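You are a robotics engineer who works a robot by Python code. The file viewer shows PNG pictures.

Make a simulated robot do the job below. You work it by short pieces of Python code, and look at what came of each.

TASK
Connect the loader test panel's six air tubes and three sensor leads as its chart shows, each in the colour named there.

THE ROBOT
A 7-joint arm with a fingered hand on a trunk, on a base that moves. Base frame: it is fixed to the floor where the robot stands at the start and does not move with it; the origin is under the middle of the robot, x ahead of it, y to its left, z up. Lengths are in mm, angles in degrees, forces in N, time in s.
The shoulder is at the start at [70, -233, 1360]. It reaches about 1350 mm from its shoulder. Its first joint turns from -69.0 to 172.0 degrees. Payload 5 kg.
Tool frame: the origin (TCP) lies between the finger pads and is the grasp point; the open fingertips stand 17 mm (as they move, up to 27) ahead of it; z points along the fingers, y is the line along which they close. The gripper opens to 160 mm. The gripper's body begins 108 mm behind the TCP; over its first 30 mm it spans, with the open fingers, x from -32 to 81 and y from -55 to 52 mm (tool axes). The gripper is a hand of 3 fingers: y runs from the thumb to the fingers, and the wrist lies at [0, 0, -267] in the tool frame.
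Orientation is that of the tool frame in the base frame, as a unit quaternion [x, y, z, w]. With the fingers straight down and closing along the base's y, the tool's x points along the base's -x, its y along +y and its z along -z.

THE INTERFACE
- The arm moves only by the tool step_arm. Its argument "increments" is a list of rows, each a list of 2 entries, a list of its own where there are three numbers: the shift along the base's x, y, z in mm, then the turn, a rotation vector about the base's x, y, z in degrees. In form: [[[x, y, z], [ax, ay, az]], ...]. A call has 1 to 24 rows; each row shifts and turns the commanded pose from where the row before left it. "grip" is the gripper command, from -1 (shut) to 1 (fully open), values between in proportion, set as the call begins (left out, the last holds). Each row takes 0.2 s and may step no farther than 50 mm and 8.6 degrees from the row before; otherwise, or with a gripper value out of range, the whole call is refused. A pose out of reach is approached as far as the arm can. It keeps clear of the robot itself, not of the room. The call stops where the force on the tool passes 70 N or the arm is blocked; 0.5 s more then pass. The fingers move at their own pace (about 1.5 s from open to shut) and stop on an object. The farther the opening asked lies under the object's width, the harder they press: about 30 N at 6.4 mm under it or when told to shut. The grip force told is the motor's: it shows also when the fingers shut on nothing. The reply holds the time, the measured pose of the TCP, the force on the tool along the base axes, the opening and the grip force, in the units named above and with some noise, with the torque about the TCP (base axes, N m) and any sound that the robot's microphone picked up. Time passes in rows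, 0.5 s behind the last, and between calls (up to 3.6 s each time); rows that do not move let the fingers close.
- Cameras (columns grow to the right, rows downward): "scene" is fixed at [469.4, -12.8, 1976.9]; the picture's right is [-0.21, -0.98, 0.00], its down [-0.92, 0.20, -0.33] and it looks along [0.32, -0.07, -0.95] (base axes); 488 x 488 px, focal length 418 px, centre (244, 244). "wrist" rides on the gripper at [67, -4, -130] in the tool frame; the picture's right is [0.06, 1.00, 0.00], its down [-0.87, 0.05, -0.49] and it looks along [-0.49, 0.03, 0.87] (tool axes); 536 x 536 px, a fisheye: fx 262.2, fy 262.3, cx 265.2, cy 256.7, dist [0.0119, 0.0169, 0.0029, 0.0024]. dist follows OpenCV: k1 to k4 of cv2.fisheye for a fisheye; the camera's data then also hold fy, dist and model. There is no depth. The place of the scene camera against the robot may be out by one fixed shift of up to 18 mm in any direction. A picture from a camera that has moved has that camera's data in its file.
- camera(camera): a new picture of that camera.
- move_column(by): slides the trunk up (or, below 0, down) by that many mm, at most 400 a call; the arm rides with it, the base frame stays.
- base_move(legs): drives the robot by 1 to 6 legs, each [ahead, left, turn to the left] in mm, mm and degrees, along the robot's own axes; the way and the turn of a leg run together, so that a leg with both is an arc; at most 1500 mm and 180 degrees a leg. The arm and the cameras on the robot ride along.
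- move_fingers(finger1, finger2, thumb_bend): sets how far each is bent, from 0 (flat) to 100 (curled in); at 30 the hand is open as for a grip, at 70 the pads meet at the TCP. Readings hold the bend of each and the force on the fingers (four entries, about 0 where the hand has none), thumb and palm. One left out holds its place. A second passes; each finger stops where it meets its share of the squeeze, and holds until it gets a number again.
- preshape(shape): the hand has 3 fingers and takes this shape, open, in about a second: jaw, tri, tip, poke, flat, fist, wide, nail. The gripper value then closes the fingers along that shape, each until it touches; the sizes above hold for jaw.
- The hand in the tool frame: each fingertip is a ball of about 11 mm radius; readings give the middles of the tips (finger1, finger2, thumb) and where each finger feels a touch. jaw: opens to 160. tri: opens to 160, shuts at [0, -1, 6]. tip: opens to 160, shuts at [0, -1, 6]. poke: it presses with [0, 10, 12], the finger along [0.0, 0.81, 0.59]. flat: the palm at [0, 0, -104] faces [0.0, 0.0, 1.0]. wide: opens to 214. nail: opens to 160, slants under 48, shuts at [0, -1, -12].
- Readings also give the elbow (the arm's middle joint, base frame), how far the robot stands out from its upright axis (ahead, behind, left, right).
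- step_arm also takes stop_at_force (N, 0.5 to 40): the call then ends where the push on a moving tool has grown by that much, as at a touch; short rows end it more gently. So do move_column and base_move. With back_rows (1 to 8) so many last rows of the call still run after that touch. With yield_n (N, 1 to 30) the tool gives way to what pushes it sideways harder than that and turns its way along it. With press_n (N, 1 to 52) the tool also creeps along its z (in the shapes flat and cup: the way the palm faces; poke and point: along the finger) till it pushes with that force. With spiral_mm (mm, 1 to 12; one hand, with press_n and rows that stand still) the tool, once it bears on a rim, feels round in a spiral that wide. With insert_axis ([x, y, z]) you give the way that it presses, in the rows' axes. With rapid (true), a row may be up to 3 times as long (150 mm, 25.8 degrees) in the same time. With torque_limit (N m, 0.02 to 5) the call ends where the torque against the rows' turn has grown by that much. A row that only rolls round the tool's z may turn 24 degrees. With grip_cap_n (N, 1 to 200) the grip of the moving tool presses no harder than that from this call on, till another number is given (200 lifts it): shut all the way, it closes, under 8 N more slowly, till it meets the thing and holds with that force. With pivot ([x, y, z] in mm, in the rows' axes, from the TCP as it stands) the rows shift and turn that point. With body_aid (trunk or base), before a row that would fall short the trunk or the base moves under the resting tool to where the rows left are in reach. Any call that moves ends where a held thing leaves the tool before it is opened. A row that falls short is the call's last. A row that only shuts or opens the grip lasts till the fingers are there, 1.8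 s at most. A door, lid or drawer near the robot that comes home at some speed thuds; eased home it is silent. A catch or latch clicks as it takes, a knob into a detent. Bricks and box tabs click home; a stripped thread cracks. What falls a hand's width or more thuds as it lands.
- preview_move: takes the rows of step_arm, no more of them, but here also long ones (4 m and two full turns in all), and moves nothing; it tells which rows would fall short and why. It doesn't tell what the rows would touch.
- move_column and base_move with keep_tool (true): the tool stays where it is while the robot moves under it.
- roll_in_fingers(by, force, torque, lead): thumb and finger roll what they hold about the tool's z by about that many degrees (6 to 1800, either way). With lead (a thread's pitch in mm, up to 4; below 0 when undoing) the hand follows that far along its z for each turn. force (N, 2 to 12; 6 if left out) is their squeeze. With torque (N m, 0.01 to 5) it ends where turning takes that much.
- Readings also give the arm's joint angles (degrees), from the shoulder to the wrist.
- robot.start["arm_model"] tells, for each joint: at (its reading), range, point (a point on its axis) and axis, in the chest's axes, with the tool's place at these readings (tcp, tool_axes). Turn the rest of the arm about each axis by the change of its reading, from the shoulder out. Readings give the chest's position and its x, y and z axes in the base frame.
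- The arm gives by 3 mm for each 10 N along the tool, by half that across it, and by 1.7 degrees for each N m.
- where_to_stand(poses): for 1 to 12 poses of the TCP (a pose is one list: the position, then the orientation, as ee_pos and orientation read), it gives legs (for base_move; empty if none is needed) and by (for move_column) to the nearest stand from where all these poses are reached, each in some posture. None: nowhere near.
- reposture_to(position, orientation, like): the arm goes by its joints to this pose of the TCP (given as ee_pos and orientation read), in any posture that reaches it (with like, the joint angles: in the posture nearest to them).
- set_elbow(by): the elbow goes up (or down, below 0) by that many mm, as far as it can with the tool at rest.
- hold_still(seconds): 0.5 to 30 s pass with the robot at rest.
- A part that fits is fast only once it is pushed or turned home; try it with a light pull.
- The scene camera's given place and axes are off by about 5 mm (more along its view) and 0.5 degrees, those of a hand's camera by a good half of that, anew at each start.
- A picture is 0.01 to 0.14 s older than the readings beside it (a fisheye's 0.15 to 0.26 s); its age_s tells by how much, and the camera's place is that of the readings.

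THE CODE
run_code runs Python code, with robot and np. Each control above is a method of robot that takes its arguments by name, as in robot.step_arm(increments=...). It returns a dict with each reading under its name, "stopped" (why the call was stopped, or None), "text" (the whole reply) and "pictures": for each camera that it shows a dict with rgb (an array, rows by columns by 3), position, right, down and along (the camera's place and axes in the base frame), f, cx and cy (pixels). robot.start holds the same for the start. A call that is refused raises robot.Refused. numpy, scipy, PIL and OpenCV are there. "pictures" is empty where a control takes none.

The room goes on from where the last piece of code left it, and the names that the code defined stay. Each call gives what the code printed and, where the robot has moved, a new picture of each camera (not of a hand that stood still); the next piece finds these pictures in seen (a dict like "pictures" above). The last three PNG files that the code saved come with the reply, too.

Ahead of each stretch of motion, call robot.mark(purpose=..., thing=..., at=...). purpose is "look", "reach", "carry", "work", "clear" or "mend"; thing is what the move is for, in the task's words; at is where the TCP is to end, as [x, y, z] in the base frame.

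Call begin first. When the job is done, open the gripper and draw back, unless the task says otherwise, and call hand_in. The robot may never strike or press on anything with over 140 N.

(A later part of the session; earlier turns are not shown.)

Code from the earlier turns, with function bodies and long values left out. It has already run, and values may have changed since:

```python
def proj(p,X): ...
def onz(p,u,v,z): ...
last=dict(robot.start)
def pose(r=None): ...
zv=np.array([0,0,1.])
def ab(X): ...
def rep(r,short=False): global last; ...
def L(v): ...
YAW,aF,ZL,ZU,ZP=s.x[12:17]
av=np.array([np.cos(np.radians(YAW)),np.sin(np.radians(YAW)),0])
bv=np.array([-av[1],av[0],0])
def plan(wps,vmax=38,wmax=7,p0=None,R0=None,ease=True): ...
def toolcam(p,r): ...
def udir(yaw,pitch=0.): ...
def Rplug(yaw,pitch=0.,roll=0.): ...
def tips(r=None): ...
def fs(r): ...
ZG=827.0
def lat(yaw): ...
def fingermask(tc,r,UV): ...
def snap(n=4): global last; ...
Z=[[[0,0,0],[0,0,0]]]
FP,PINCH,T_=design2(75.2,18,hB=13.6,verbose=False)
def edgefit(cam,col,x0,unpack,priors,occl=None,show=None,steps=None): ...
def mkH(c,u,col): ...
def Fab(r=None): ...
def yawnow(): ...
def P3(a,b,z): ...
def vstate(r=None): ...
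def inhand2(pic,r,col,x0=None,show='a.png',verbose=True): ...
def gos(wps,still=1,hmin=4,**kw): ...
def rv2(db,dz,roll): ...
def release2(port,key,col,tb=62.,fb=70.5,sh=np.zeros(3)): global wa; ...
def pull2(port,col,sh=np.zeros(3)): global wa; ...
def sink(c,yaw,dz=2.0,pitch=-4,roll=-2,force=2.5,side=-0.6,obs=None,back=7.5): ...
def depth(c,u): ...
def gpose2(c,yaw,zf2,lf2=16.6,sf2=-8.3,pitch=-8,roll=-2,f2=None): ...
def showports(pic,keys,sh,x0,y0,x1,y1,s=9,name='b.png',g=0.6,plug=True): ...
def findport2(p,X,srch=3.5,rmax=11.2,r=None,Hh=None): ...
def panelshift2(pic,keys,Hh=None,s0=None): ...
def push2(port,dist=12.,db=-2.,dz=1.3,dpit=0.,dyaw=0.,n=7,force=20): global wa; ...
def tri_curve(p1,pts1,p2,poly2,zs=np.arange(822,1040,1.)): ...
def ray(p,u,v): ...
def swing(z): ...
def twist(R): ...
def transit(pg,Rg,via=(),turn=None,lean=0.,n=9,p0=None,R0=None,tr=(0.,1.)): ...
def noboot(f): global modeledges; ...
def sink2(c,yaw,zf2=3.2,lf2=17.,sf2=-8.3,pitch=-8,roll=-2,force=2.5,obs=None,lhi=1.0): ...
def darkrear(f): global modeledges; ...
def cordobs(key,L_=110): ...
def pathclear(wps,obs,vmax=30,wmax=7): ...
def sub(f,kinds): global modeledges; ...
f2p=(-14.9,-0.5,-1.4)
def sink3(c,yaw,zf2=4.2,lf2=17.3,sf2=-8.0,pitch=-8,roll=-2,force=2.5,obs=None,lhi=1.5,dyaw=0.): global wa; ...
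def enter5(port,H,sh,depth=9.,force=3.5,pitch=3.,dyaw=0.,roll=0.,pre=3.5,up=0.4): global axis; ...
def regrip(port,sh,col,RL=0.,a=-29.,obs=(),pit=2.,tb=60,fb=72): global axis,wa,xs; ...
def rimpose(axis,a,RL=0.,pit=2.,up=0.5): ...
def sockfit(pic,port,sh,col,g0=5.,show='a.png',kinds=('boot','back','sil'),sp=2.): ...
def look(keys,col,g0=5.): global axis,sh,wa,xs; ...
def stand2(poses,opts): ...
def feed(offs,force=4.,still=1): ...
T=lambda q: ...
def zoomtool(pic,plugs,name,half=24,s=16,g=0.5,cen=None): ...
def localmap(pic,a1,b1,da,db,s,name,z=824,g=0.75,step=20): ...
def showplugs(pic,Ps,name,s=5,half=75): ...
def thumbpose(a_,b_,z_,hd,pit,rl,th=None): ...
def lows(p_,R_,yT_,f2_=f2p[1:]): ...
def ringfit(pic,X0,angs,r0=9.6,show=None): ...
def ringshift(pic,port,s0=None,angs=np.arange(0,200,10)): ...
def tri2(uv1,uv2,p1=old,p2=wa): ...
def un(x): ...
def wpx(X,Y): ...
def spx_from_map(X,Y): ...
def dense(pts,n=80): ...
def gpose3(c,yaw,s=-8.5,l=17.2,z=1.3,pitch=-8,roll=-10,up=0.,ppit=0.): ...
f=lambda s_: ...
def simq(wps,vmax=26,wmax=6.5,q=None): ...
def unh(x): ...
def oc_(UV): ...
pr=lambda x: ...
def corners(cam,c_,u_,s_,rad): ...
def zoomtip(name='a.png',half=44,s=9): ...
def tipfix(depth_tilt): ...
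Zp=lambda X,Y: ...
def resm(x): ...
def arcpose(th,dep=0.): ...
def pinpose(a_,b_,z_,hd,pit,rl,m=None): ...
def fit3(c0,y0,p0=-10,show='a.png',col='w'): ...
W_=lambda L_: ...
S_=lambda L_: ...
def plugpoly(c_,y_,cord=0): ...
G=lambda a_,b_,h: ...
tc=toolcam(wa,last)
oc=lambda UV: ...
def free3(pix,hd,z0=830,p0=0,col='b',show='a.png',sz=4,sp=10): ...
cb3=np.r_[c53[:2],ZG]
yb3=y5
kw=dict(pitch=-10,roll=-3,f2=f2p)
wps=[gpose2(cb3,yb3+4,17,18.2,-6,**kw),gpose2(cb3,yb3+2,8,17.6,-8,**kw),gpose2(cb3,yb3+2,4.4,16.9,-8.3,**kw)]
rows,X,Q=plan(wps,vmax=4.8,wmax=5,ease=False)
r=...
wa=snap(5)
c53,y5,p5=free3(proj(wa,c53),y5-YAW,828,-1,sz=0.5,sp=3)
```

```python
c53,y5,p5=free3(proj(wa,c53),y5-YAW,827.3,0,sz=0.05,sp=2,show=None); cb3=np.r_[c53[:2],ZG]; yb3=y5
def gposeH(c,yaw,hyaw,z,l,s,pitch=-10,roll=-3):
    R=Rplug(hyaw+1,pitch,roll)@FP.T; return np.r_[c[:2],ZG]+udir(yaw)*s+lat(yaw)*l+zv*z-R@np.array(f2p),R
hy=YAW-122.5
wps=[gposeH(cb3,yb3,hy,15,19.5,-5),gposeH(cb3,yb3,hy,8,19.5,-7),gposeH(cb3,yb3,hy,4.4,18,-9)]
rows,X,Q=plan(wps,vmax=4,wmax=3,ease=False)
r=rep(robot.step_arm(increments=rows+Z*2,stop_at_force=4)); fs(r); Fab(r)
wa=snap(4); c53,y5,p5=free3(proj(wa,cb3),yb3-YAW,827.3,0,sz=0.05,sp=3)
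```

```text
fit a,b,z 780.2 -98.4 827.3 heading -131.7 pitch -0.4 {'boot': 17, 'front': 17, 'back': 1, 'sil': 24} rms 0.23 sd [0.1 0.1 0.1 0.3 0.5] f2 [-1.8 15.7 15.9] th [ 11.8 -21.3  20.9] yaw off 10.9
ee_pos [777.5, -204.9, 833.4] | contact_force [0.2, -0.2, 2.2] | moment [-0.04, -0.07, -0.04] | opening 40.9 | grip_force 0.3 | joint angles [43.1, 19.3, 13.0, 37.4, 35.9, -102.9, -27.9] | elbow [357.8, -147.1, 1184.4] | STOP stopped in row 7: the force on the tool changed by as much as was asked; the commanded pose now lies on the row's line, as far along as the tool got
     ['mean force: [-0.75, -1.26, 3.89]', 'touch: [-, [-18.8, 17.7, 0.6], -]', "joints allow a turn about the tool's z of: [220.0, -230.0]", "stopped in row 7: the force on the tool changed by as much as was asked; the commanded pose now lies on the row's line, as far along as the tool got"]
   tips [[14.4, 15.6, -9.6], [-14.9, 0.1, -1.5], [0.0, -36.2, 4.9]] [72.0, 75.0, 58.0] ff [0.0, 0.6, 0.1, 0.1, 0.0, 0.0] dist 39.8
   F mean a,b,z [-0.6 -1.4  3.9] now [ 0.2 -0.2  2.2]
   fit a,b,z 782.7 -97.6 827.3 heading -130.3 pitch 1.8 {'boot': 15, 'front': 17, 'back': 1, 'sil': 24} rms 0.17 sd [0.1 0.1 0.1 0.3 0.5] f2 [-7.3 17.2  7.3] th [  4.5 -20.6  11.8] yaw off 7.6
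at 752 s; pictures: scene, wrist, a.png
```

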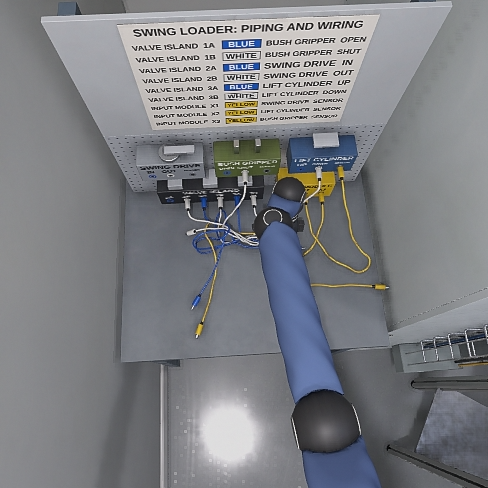

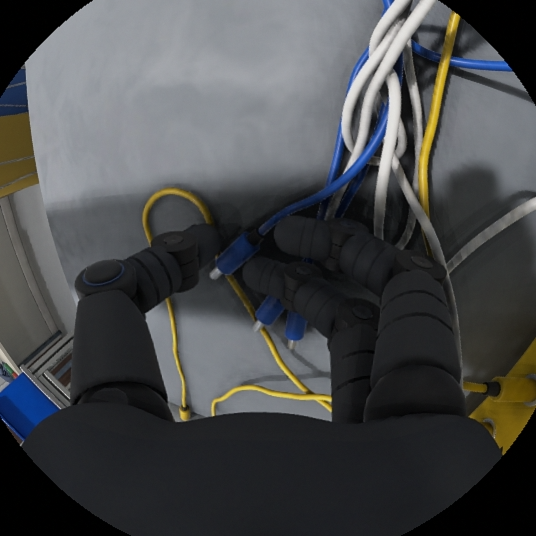

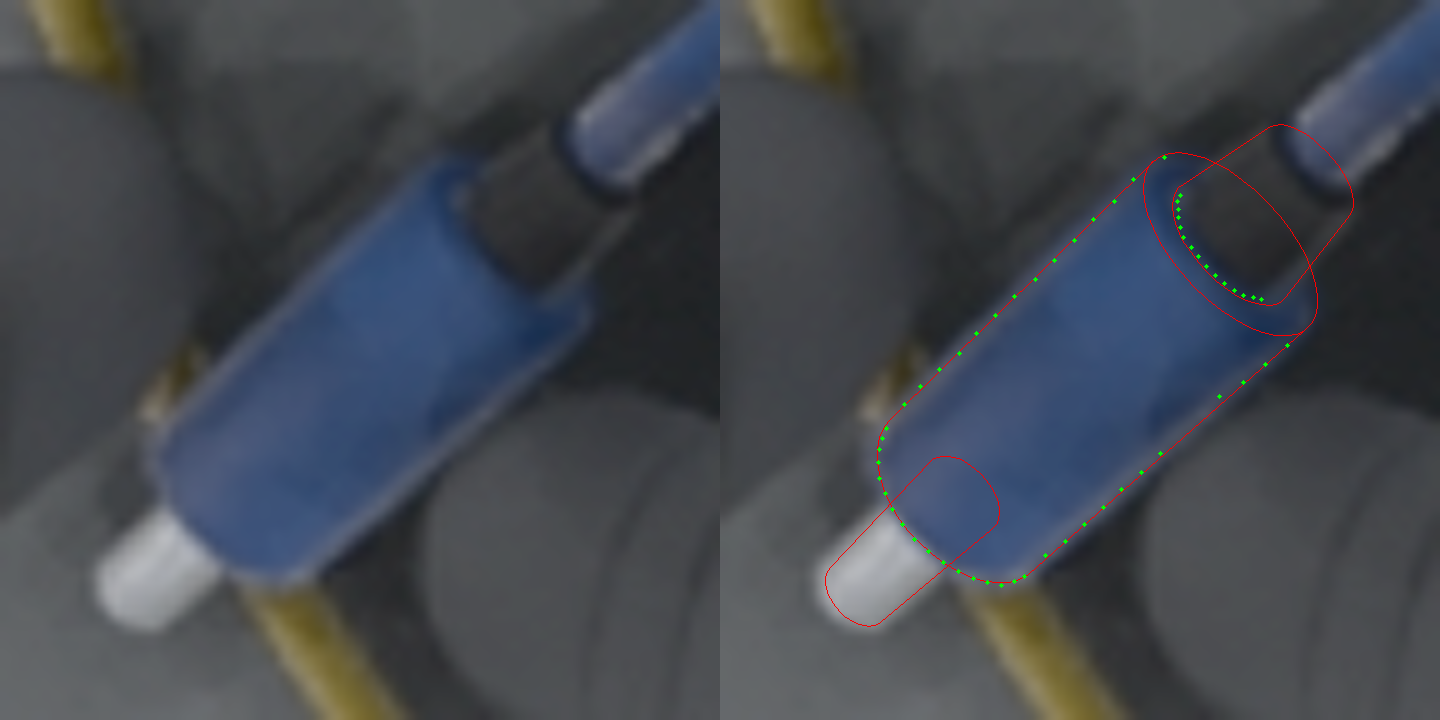

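```python
cb3=np.r_[c53[:2],ZG]; yb3=y5
w=gposeH(cb3,yb3,YAW-124,4.9,15.6,-8.5,pitch=-10,roll=-1); print(lows(*w,-24))
rows,X,Q=plan([w],vmax=2,wmax=1.5,ease=False)
r=rep(robot.step_arm(increments=rows+Z,stop_at_force=4)); Fab(r)
r=rep(robot.move_fingers(thumb_bend=64.3)); fs(r); Fab(r); vstate()
wa=snap(3); c,u,xh=inhand2(wa,last,'b'); p,R=pose(); print(np.round(ab(p+R@c),1),(p+R@c)[2],np.degrees(np.arctan2((R@u)@bv,(R@u)@av)))
```

```text
{'f1': 5.5, 'f2': 1.9, 'th': 0.9}
ee_pos [777.8, -201.6, 832.2] | contact_force [-1.3, -0.2, 4.2] | moment [-0.05, -0.13, -0.03] | opening 40.4 | grip_force 0.6 | joint angles [42.1, 18.9, 12.8, 39.2, 37.4, -102.1, -26.9] | elbow [349.7, -146.7, 1173.6]  
     ['touch: [-, [-19.6, 19.5, -1.6], -]', "joints allow a turn about the tool's z of: [220.0, -230.0]"]
   F mean a,b,z [-1.3 -0.4  4.2] now [-1.3 -0.4  4.2]
ee_pos [776.4, -202.1, 832.8] | contact_force [-4.9, 1.2, 12.4] | moment [0.05, 0.26, -0.01] | opening 27.8 | grip_force 6.5 | joint angles [42.7, 19.1, 12.7, 38.2, 37.1, -102.4, -26.7] | elbow [354.3, -146.9, 1179.4]  
     ['mean force: [-3.07, 0.15, 8.39]', 'touch: [-, [-10.9, 2.0, 8.1], [-4.8, -12.4, 7.7]]']
   tips [[14.5, 16.2, -9.8], [-15.0, 3.8, 0.4], [-0.1, -21.6, 5.2]] [72.0, 73.0, 66.0] ff [0.0, 7.5, 0.0, 0.1, 6.1, 0.0] dist 29.8
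   F mean a,b,z [-3.1 -0.3  8.4] now [-5.   0.5 12.4]
   dist 29.8  f2 touch offset [ 4.1 -1.8  7.7] 8.9  thumb offset [-4.7  9.2  2.5]
inhand c [-10.61 -10.14   9.07] phi,tilt [34.78  4.79] sd [0.81 0.16 1.29 0.67 1.22] dT 15.8 d2 16.2 dM 2.6 s_T -16.2 s_2 -18.9 tip [-33.37 -25.94  11.39] {'boot': 11, 'front': 10, 'back': 0, 'sil': 6} rms 0.16
[786.  -95.9] 827.0798952687584 -127.78579892669823
at 755 s; pictures: scene, wrist, a.png
```

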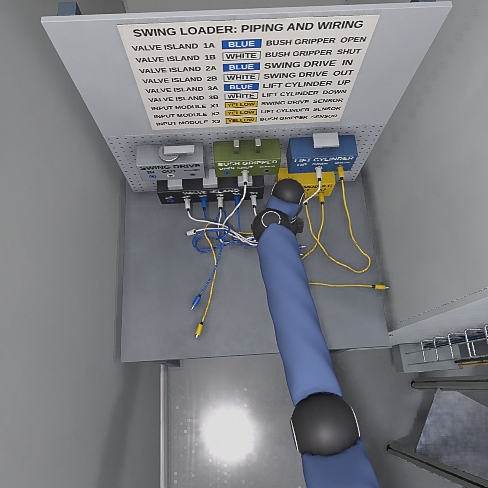

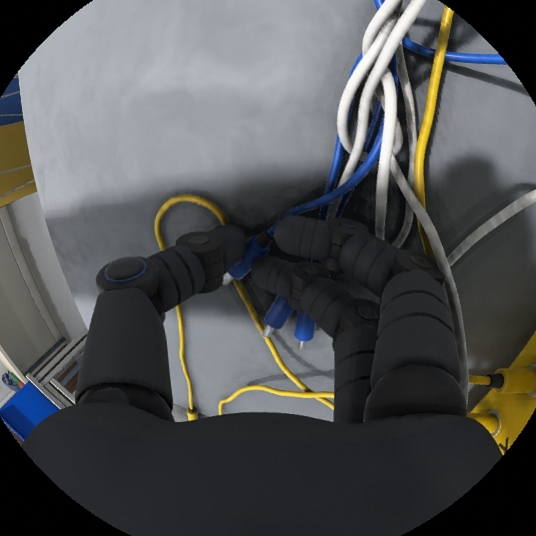

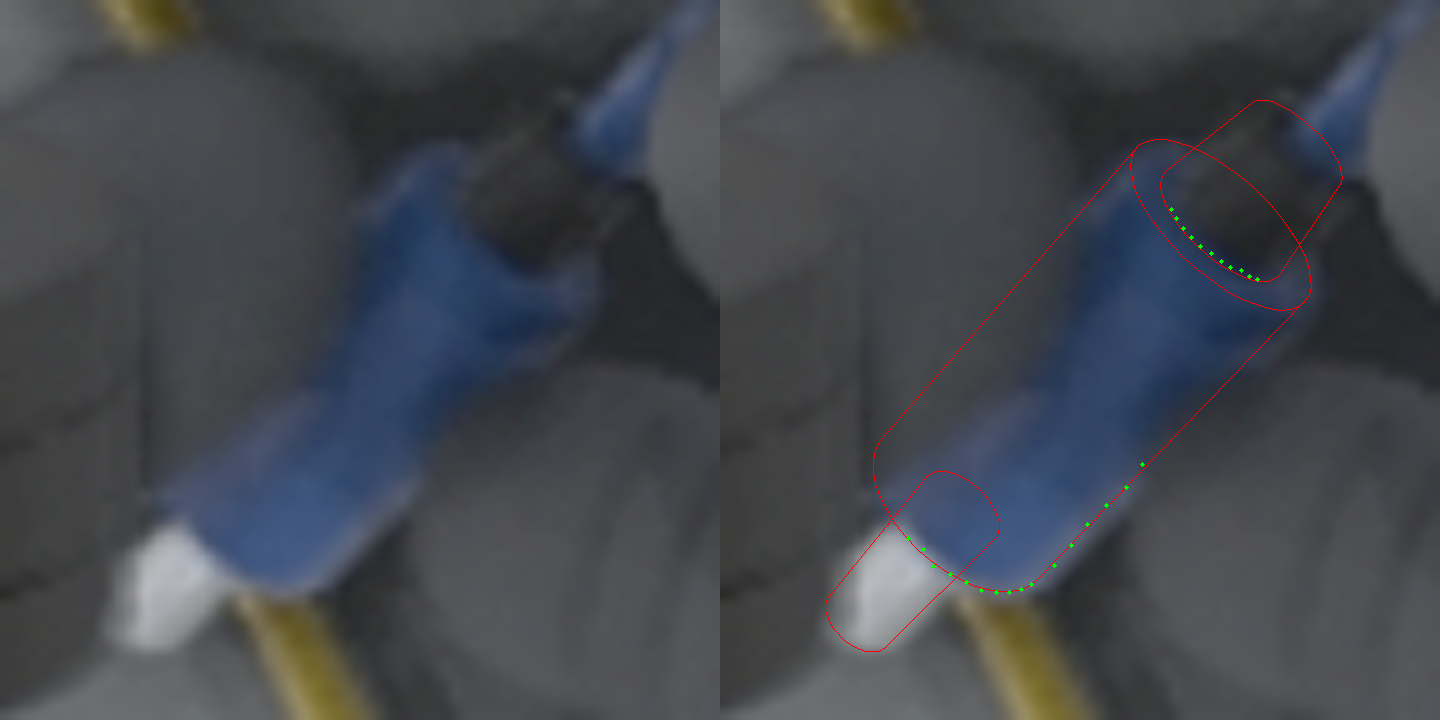

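```python
H=mkH(c,u,'b'); p,R=pose()
def hpose(c_,hd,pit,rl):
    R_=Rplug(YAW+hd+1,pit,rl)@FP.T; return np.array(c_)-R_@H['c'],R_
robot.mark(purpose='carry',thing='blue plug of the 3A tube, out from under the loops',at=L(hpose(P3(758,-98.5,831.8),-130,-10,-1)[0]))
wps=[(p+zv*6-av*1,R),hpose(P3(773,-97,839),-127,-10,-1),hpose(P3(759,-98.5,837),-130,-11,-1)]
r=gos(wps,still=2,vmax=9,wmax=4); fs(r); Fab(r); vstate()
wa=snap(4); c,u,xh=inhand2(wa,last,'b',x0=xh); p,R=pose(); print(np.round(ab(p+R@c),1),(p+R@c)[2],np.degrees(np.arctan2((R@u)@bv,(R@u)@av)))
localmap(wa,830,-30,130,140,7,'c.png',z=822.5,g=0.7)
```

```text
sim end q [  38.   19.   13.   46.   42. -107.  -26.] min margin 8 min clear 41 rows 6
   hand clear start 46 min 46 end 78
ee_pos [751.2, -202.0, 840.5] | contact_force [0.4, 1.6, -0.1] | moment [0.02, -0.01, -0.01] | opening 26.9 | grip_force 9.5 | joint angles [36.6, 18.9, 12.0, 49.3, 42.4, -107.7, -25.2] | elbow [315.9, -161.2, 1144.3]  
     ['mean force: [0.12, 0.22, -0.35]', 'touch: [-, [-9.7, -1.5, 7.5], [-4.6, -14.1, 6.5]]', "joints allow a turn about the tool's z of: [240.0, -260.0]"]
   tips [[14.5, 16.2, -9.8], [-15.0, 2.9, 1.5], [0.3, -21.2, 2.7]] [72.0, 74.0, 64.0] ff [0.1, 10.1, 0.0, 0.1, 8.5, 0.1] dist 28.6
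   F mean a,b,z [ 0.1  0.2 -0.4] now [ 0.2  1.6 -0.1]
   dist 28.6  f2 touch offset [ 5.3 -4.4  6. ] 9.1  thumb offset [-4.9  7.1  3.8]
inhand c [ -9.92 -10.2    8.51] phi,tilt [36.52  7.25] sd [0.55 0.12 0.9  0.45 0.87] dT 15.9 d2 15.0 dM 1.1 s_T -16.2 s_2 -18.4 tip [-32.08 -26.61  12.02] {'boot': 14, 'front': 11, 'back': 1, 'sil': 8} rms 0.25
[761.1 -98.6] 836.4262089587619 -135.56440488856262
at 756 s; pictures: scene, wrist, a.png, c.png
```

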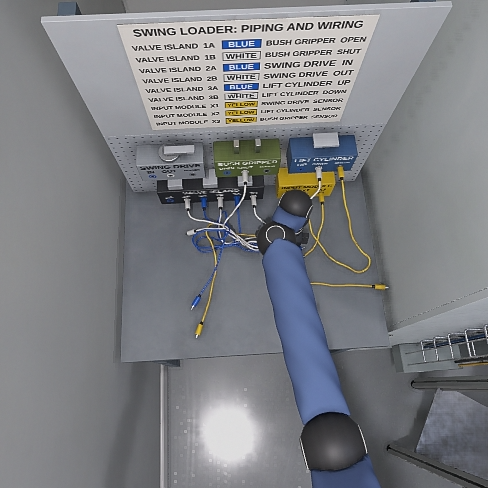

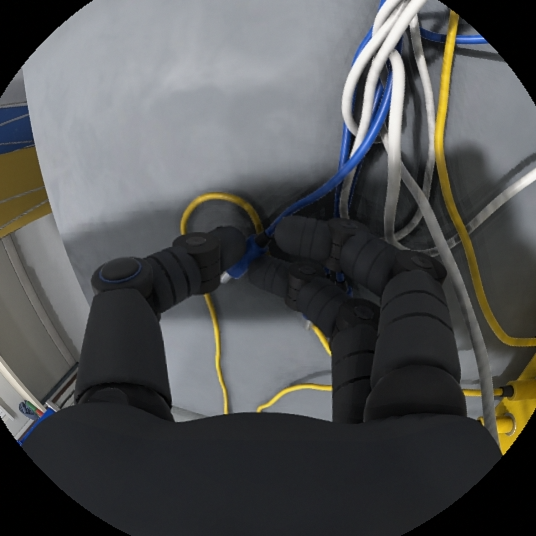

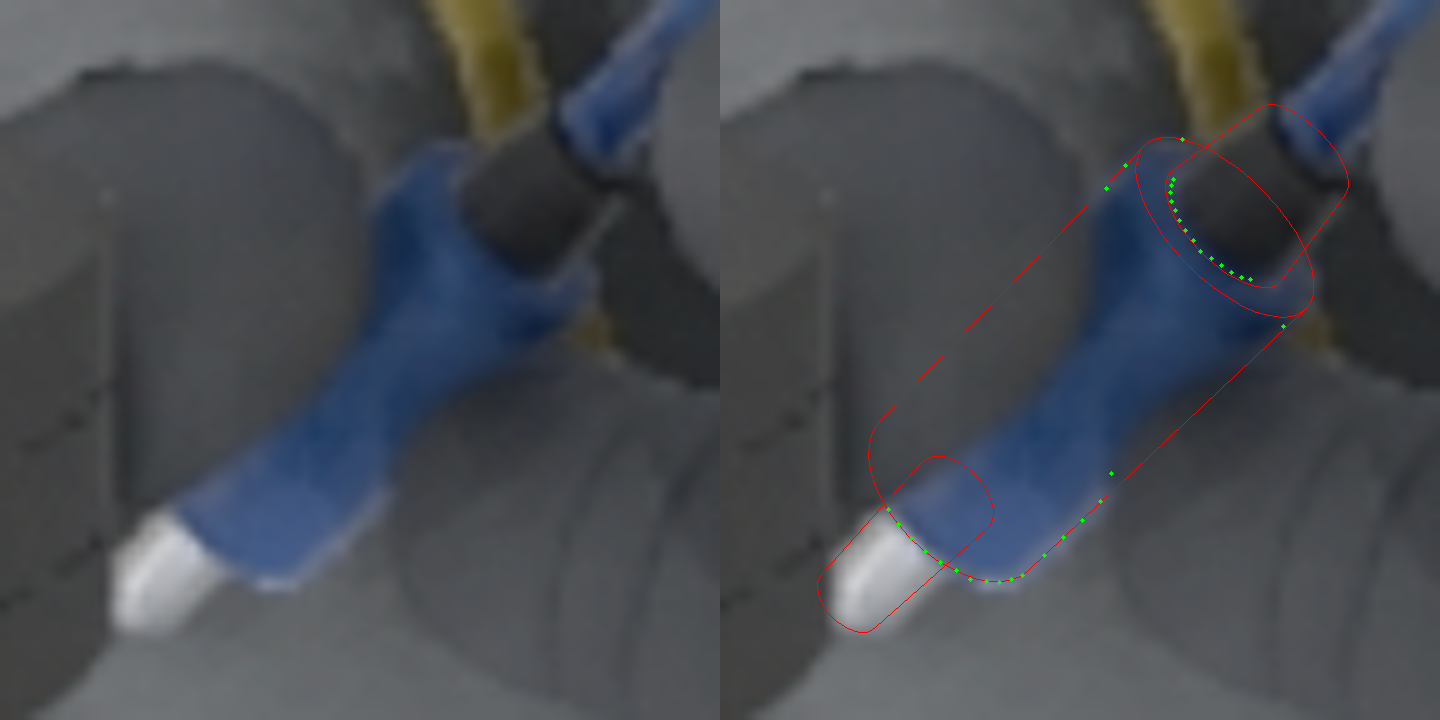

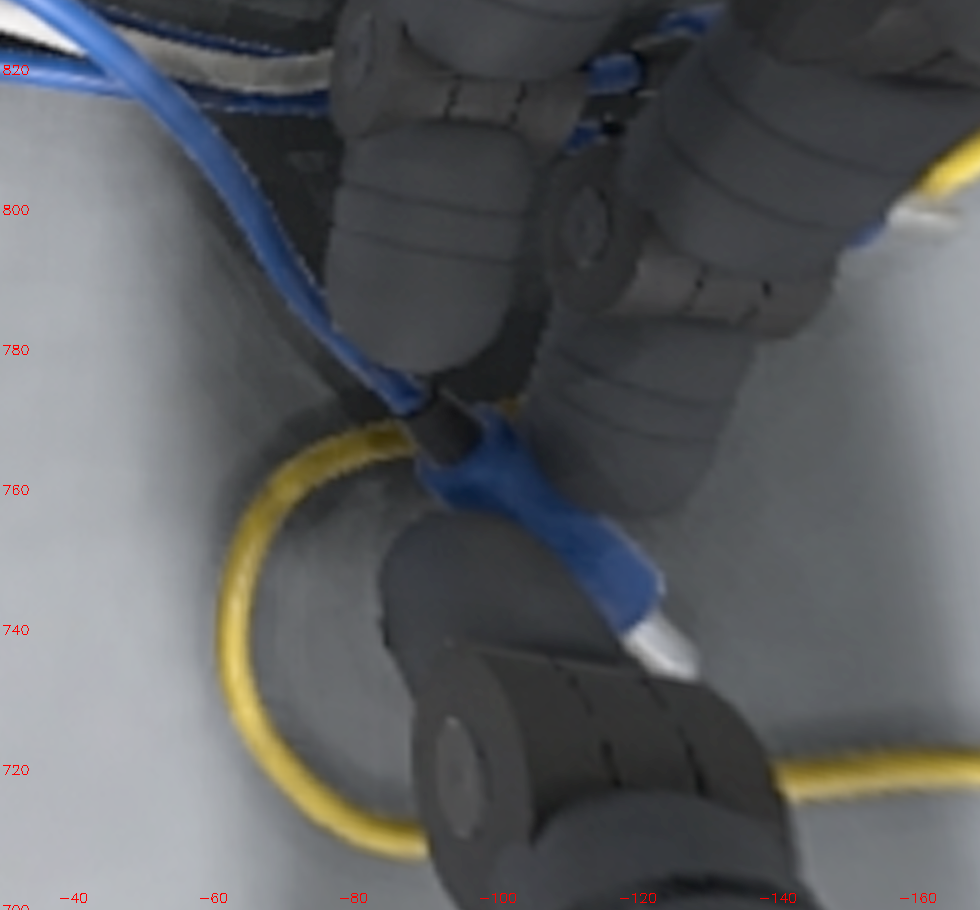

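```python
d=-zv*4.6-udir(YAW-135.6)*1.0
r=rep(robot.step_arm(increments=[[L(d/3),[0,0,0]]]*3+Z,stop_at_force=2.5)); Fab(r)
r=rep(robot.move_fingers(thumb_bend=60.,finger2=75.)); fs(r); Fab(r)
wa=snap(5); wa=snap(4); p,R=pose(); c53,y5,p5=free3(proj(wa,p+R@c),-135,829.3,-10,sz=0.6,sp=3)
```

```text
ee_pos [750.7, -202.1, 837.6] | contact_force [-0.1, 0.2, 0.4] | moment [0.0, -0.03, -0.02] | opening 26.9 | grip_force 9.8 | joint angles [36.8, 18.7, 12.4, 48.5, 42.2, -107.0, -25.2] | elbow [314.4, -160.3, 1142.6]  
     ['touch: [-, [-10.1, -1.9, 6.7], [-4.4, -14.5, 5.8]]', "joints allow a turn about the tool's z of: [240.0, -260.0]"]
   F mean a,b,z [-0.1  0.2  0.4] now [-0.1  0.2  0.4]
ee_pos [750.7, -202.0, 837.1] | contact_force [0.8, -0.6, 0.2] | moment [-0.03, -0.04, -0.03] | opening 31.4 | grip_force 0.5 | joint angles [36.8, 18.7, 12.4, 48.5, 42.2, -106.9, -25.2] | elbow [314.4, -160.3, 1142.6]  
     ['mean force: [0.13, -0.27, 0.26]', 'touch: [-, [-8.7, -5.1, 8.5], [-4.9, -16.9, 5.7]]']
   tips [[14.5, 16.2, -9.8], [-15.8, -0.2, -0.8], [-0.1, -26.6, 1.3]] [72.0, 75.0, 60.0] ff [0.0, 0.6, 0.0, 0.0, 0.6, 0.0] dist 30.8
   F mean a,b,z [ 0.2 -0.2  0.3] now [ 0.9 -0.5  0.2]
   fit a,b,z 755.5 -96.2 829.3 heading -133.6 pitch -1.4 {'boot': 16, 'front': 11, 'back': 5, 'sil': 16} rms 0.16 sd [0.3 0.3 0.5 0.4 0.6] f2 [-4.1 17.4  7.1] th [ -2.1 -13.   12. ] yaw off 4.0
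at 759 s; pictures: scene, wrist, a.png
```

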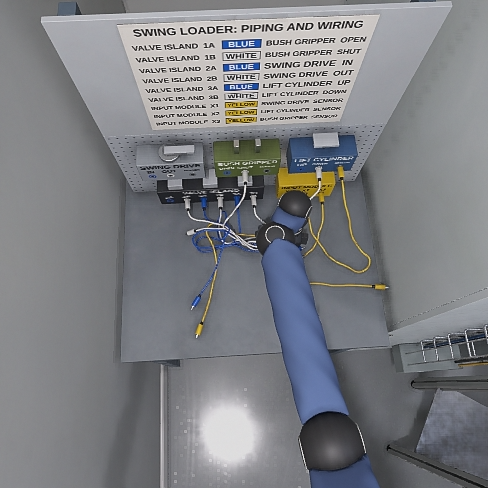

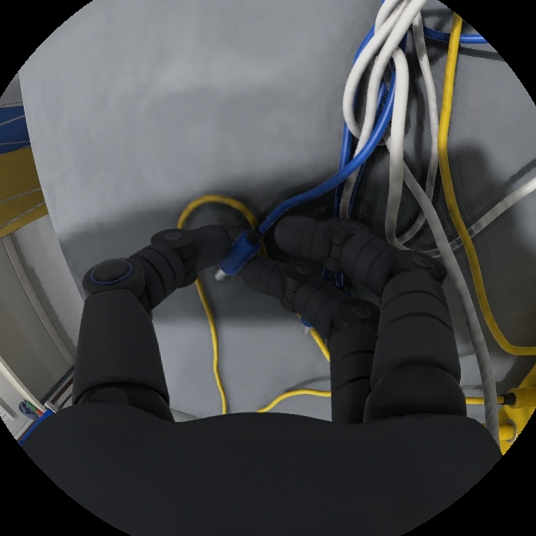

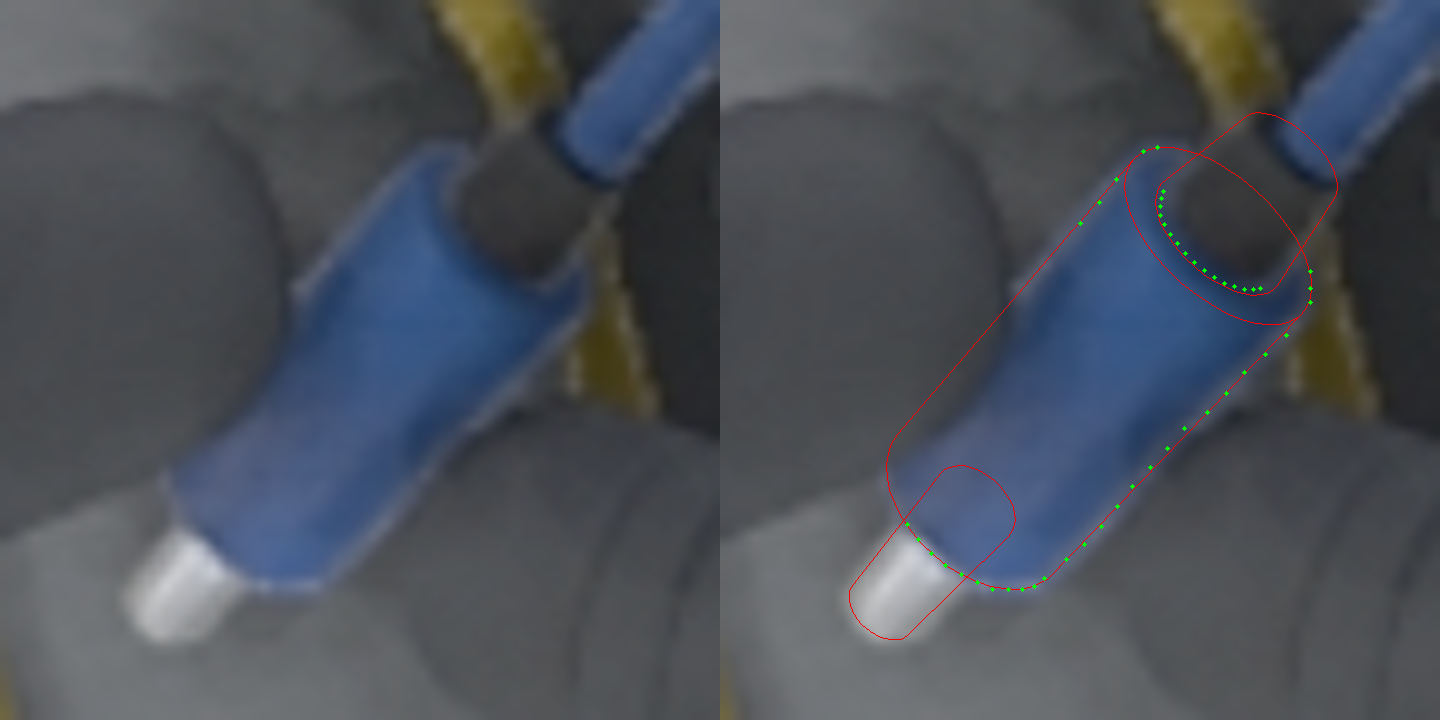

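```python
r=rep(robot.move_fingers(thumb_bend=51.)); fs(r); Fab(r)
wa=snap(5); wa=snap(4); c53,y5,p5=free3(proj(wa,c53),-134,829.3,-8,sz=0.6,sp=4)
```

```text
ee_pos [750.8, -202.0, 837.1] | contact_force [-0.6, -0.4, 0.0] | moment [0.01, 0.0, 0.05] | opening 54.2 | grip_force 0.1 | joint angles [36.8, 18.7, 12.4, 48.5, 42.2, -106.9, -25.2] | elbow [314.4, -160.3, 1142.6]  
     ['mean force: [0.08, -0.01, 0.25]']
   tips [[14.5, 16.2, -9.8], [-15.6, -0.9, -0.9], [0.6, -50.5, 4.4]] [72.0, 75.0, 50.0] ff [0.0, 0.1, 0.0, 0.0, 0.0, 0.0] dist 52.4
   F mean a,b,z [0.1 0.  0.2] now [-0.5 -0.5  0. ]
   fit a,b,z 755.9 -96.4 828.8 heading -132.7 pitch -2.2 {'boot': 15, 'front': 17, 'back': 5, 'sil': 26} rms 0.24 sd [0.4 0.3 0.7 0.3 0.7] f2 [-3.7 16.4  7.9] th [ 10.3 -33.5  16.1] yaw off 3.0
at 760 s; pictures: scene, wrist, a.png
```

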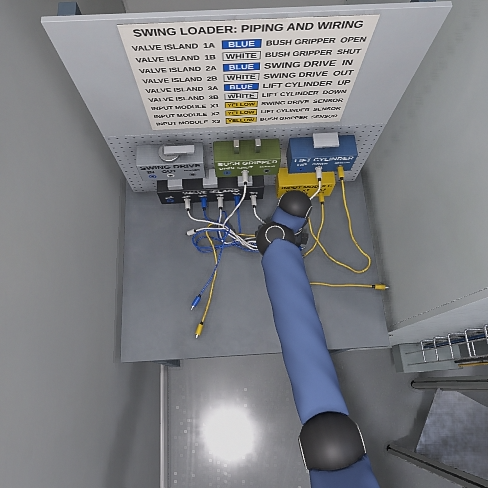

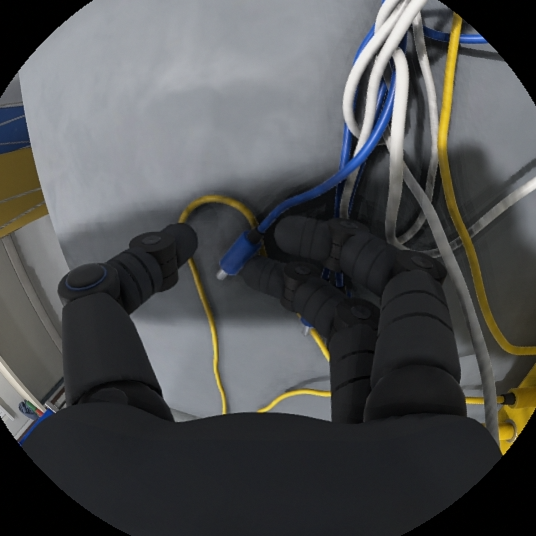

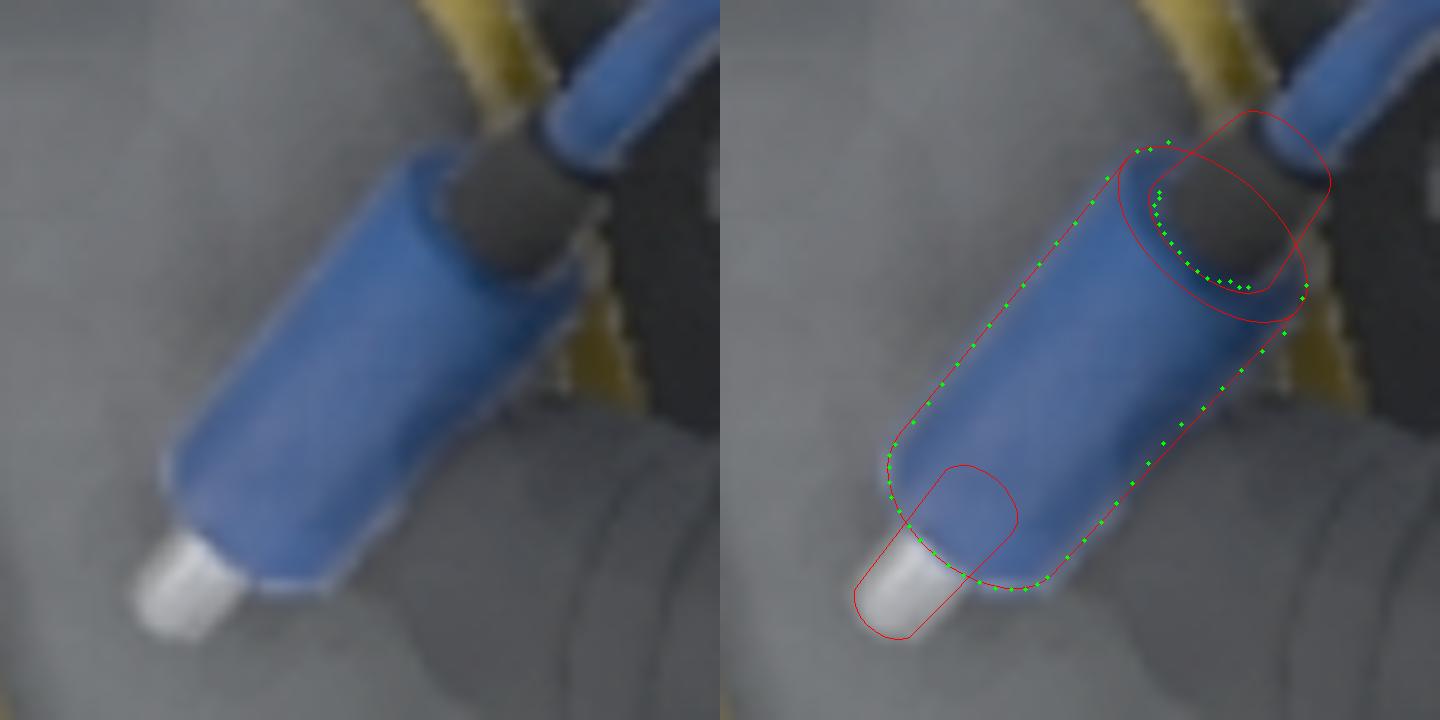

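```python
cb3=np.r_[c53[:2],ZG]; yb3=y5
w=gposeH(cb3,yb3,yb3+1,6.8,16.2,-8.3,pitch=-11,roll=2); print(lows(*w,-24))
r=rep(robot.move_fingers(thumb_bend=59.5)); fs(r)
rows,X,Q=plan([w],vmax=2.5,wmax=1.5,ease=False)
r=rep(robot.step_arm(increments=rows+Z,stop_at_force=3)); Fab(r)
r=rep(robot.move_fingers(thumb_bend=63.7)); fs(r); Fab(r); vstate()
wa=snap(3); c,u,xh=inhand2(wa,last,'b'); p,R=pose(); print(np.round(ab(p+R@c),1),(p+R@c)[2],np.degrees(np.arctan2((R@u)@bv,(R@u)@av)))
localmap(wa,830,-30,130,140,7,'c.png',z=822.5,g=0.7)
```

```text
{'f1': 8.1, 'f2': 3.3, 'th': 1.1}
ee_pos [750.8, -202.0, 837.1] | contact_force [-0.4, 0.7, 0.7] | moment [0.0, -0.02, -0.03] | opening 39.5 | grip_force 0.1 | joint angles [36.8, 18.7, 12.4, 48.5, 42.2, -106.9, -25.2] | elbow [314.4, -160.3, 1142.6]  
     ['mean force: [-0.06, 0.16, -0.04]']
   tips [[14.5, 16.2, -9.8], [-15.6, -0.9, -0.9], [0.3, -34.1, 4.6]] [72.0, 75.0, 59.0] ff [0.0, 0.0, 0.1, 0.0, 0.0, 0.0] dist 37.2
ee_pos [756.4, -200.0, 830.9] | contact_force [0.2, 0.0, 1.3] | moment [0.0, -0.04, 0.0] | opening 39.5 | grip_force 0.1 | joint angles [36.3, 18.1, 12.2, 49.5, 44.0, -104.6, -23.4] | elbow [311.4, -152.5, 1137.0]  
     ["joints allow a turn about the tool's z of: [240.0, -260.0]"]
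   F mean a,b,z [0.2 0.  1.3] now [0.2 0.  1.3]
ee_pos [756.8, -201.1, 832.1] | contact_force [0.4, -0.3, 6.2] | moment [-0.05, 0.02, -0.04] | opening 31.5 | grip_force 8.5 | joint angles [36.4, 18.2, 12.0, 49.4, 44.0, -104.7, -23.3] | elbow [313.8, -155.9, 1140.8]  
     ['mean force: [-1.18, 0.28, 4.21]', 'touch: [-, [-10.3, -5.3, 1.8], [-5.4, -18.0, 4.5]]']
   tips [[14.5, 16.2, -9.8], [-15.8, 1.1, 0.0], [-0.2, -24.6, 3.8]] [72.0, 74.0, 62.0] ff [0.0, 9.1, 0.0, 0.0, 8.8, 0.0] dist 30.3
   F mean a,b,z [-1.2  0.1  4.2] now [ 0.4 -0.2  6.2]
   dist 30.3  f2 touch offset [ 5.5 -6.4  1.8] 8.6  thumb offset [-5.2  6.6  0.7]
inhand c [-10.98 -12.9    5.23] phi,tilt [35.15 10.24] sd [0.72 0.14 1.14 0.44 0.88] dT 15.8 d2 14.9 dM 1.7 s_T -16.1 s_2 -18.8 tip [-33.35 -28.66  10.17] {'boot': 14, 'front': 14, 'back': 2, 'sil': 6} rms 0.18
[763.4 -96.7] 830.0729177457412 -137.6511774559913
at 763 s; pictures: scene, wrist, a.png, c.png
```

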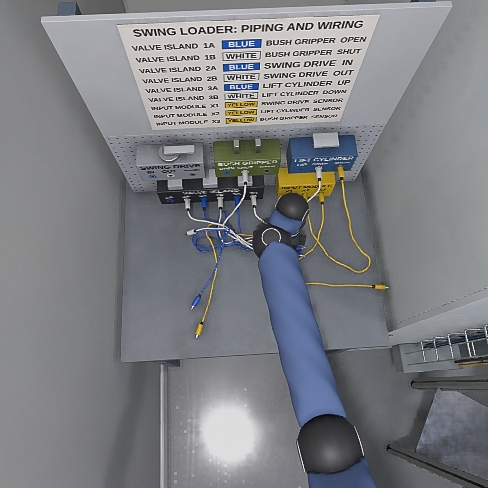

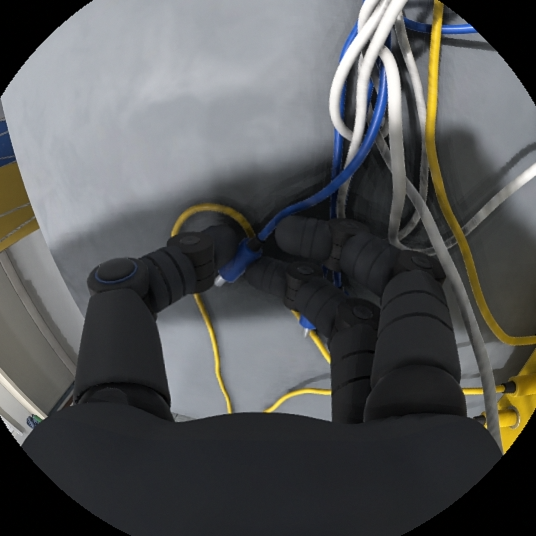

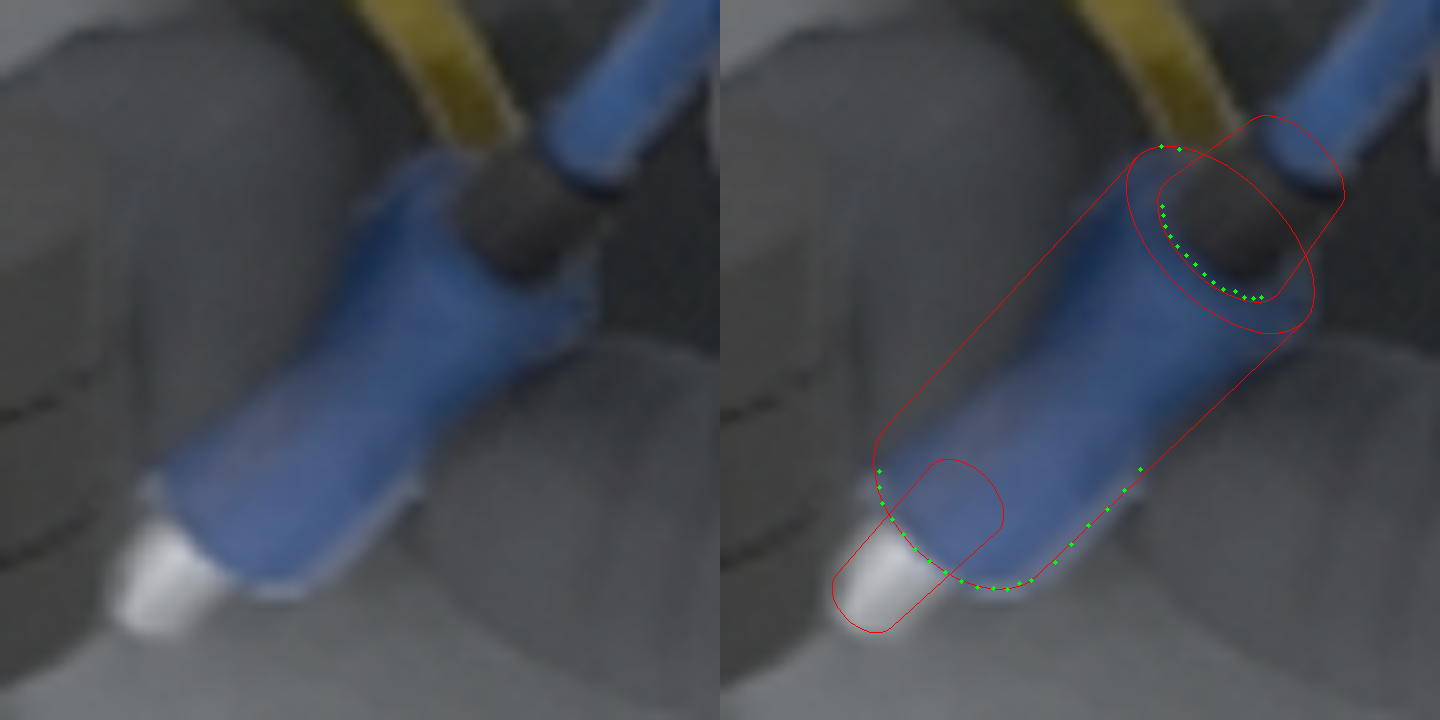

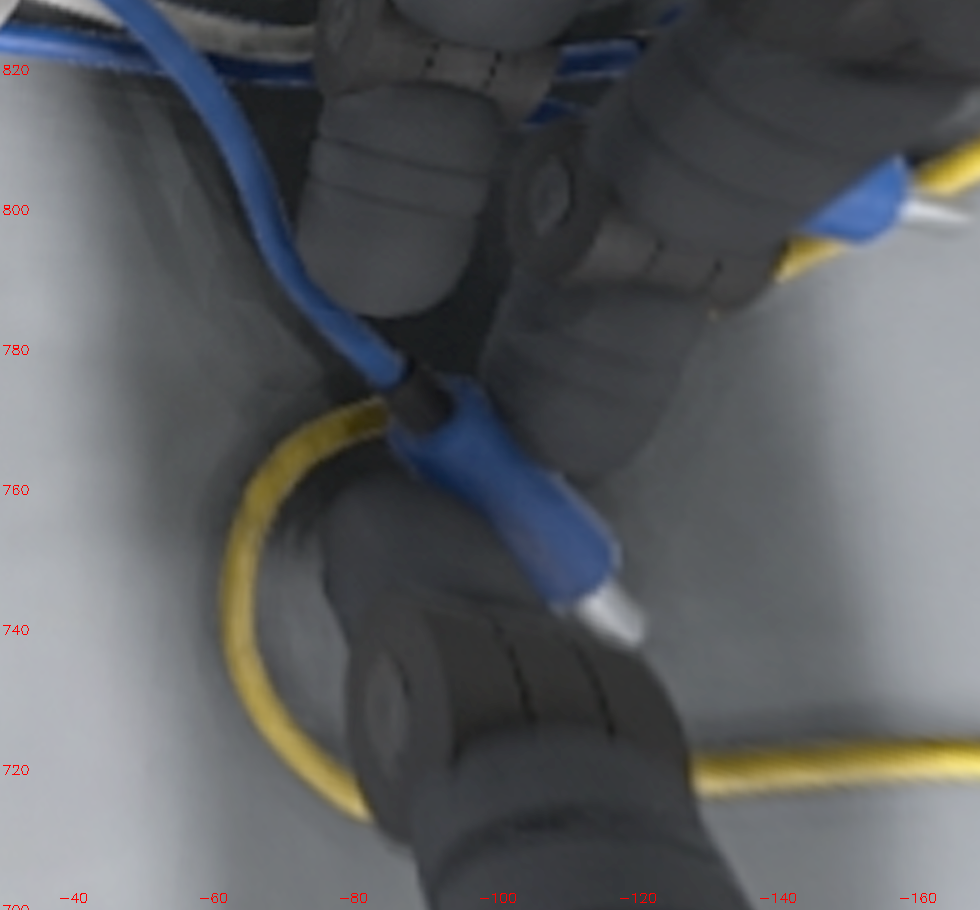

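```python
r=rep(robot.step_arm(increments=[[L(zv*2.6),[0,0,0]]]+Z)); Fab(r); fs(r); vstate()
r=rep(robot.move_fingers(thumb_bend=65.5,finger2=80.)); fs(r); Fab(r); vstate()
r=rep(robot.hold_still(seconds=0.5)); fs(r); Fab(r); vstate()
wa=snap(3); c,u,xh=inhand2(wa,last,'b',x0=xh)
```

```text
ee_pos [757.8, -200.3, 834.7] | contact_force [1.9, 0.0, 4.0] | moment [-0.01, -0.01, 0.0] | opening 32.7 | grip_force 7.1 | joint angles [36.2, 18.2, 11.8, 49.8, 44.0, -105.0, -23.3] | elbow [313.0, -157.0, 1137.2]  
     ['touch: [-, [-9.6, -6.4, 1.9], [-5.1, -18.6, 4.5]]', "joints allow a turn about the tool's z of: [240.0, -260.0]"]
   F mean a,b,z [1.9 0.3 4. ] now [1.9 0.3 4. ]
   tips [[14.5, 16.2, -9.8], [-14.3, 0.5, 0.9], [-0.2, -28.1, 4.0]] [72.0, 75.0, 62.0] ff [0.1, 7.7, 0.1, 0.0, 7.2, 0.0] dist 32.0
   dist 32.0  f2 touch offset [ 4.7 -6.9  1. ] 8.4  thumb offset [-4.9  9.5  0.5]
ee_pos [756.9, -200.5, 832.7] | contact_force [-0.4, 0.1, -0.1] | moment [0.0, 0.0, 0.0] | opening 30.9 | grip_force 6.4 | joint angles [36.3, 18.2, 12.0, 49.7, 44.0, -105.0, -23.3] | elbow [313.0, -157.0, 1137.2]  
     ['mean force: [-0.81, 0.23, 3.41]', 'touch: [-, [-10.5, -5.2, 0.5], [-5.0, -16.6, 2.5]]']
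   tips [[15.3, 16.1, -8.9], [-14.5, 0.9, -3.2], [0.0, -25.0, 3.2]] [72.0, 75.0, 62.0] ff [0.1, 6.9, 0.0, 0.0, 6.7, 0.0] dist 30.4
   F mean a,b,z [-0.8  0.1  3.4] now [-0.4  0.  -0.1]
   dist 30.4  f2 touch offset [ 4.  -6.1  3.7] 8.2  thumb offset [-5.   8.4 -0.7]
ee_pos [756.7, -200.4, 833.2] | contact_force [0.2, -0.3, 0.0] | moment [-0.01, 0.01, 0.0] | opening 30.7 | grip_force 7.8 | joint angles [36.2, 18.2, 12.0, 49.9, 44.0, -105.0, -23.3] | elbow [310.4, -155.4, 1135.1]  
     ['mean force: [-0.24, -0.02, 0.02]', 'touch: [-, [-11.1, -4.5, 0.0], [-5.1, -17.4, 2.5]]']
   tips [[15.3, 16.1, -8.9], [-14.5, 0.9, -3.2], [0.9, -24.6, 2.7]] [72.0, 75.0, 61.0] ff [0.1, 8.2, 0.1, 0.0, 8.0, 0.0] dist 30.4
   F mean a,b,z [-0.2 -0.1  0. ] now [ 0.2 -0.3  0. ]
   dist 30.4  f2 touch offset [ 3.4 -5.4  3.2] 7.1  thumb offset [-6.   7.2 -0.2]
inhand c [-11.71 -13.16   3.17] phi,tilt [32.56 10.16] sd [0.63 0.13 0.98 0.34 0.77] dT 16.4 d2 14.4 dM 1.1 s_T -18.3 s_2 -20.1 tip [-34.77 -27.89   8.07] {'boot': 16, 'front': 17, 'back': 3, 'sil': 7} rms 0.15
at 766 s; pictures: scene, wrist, a.png
```

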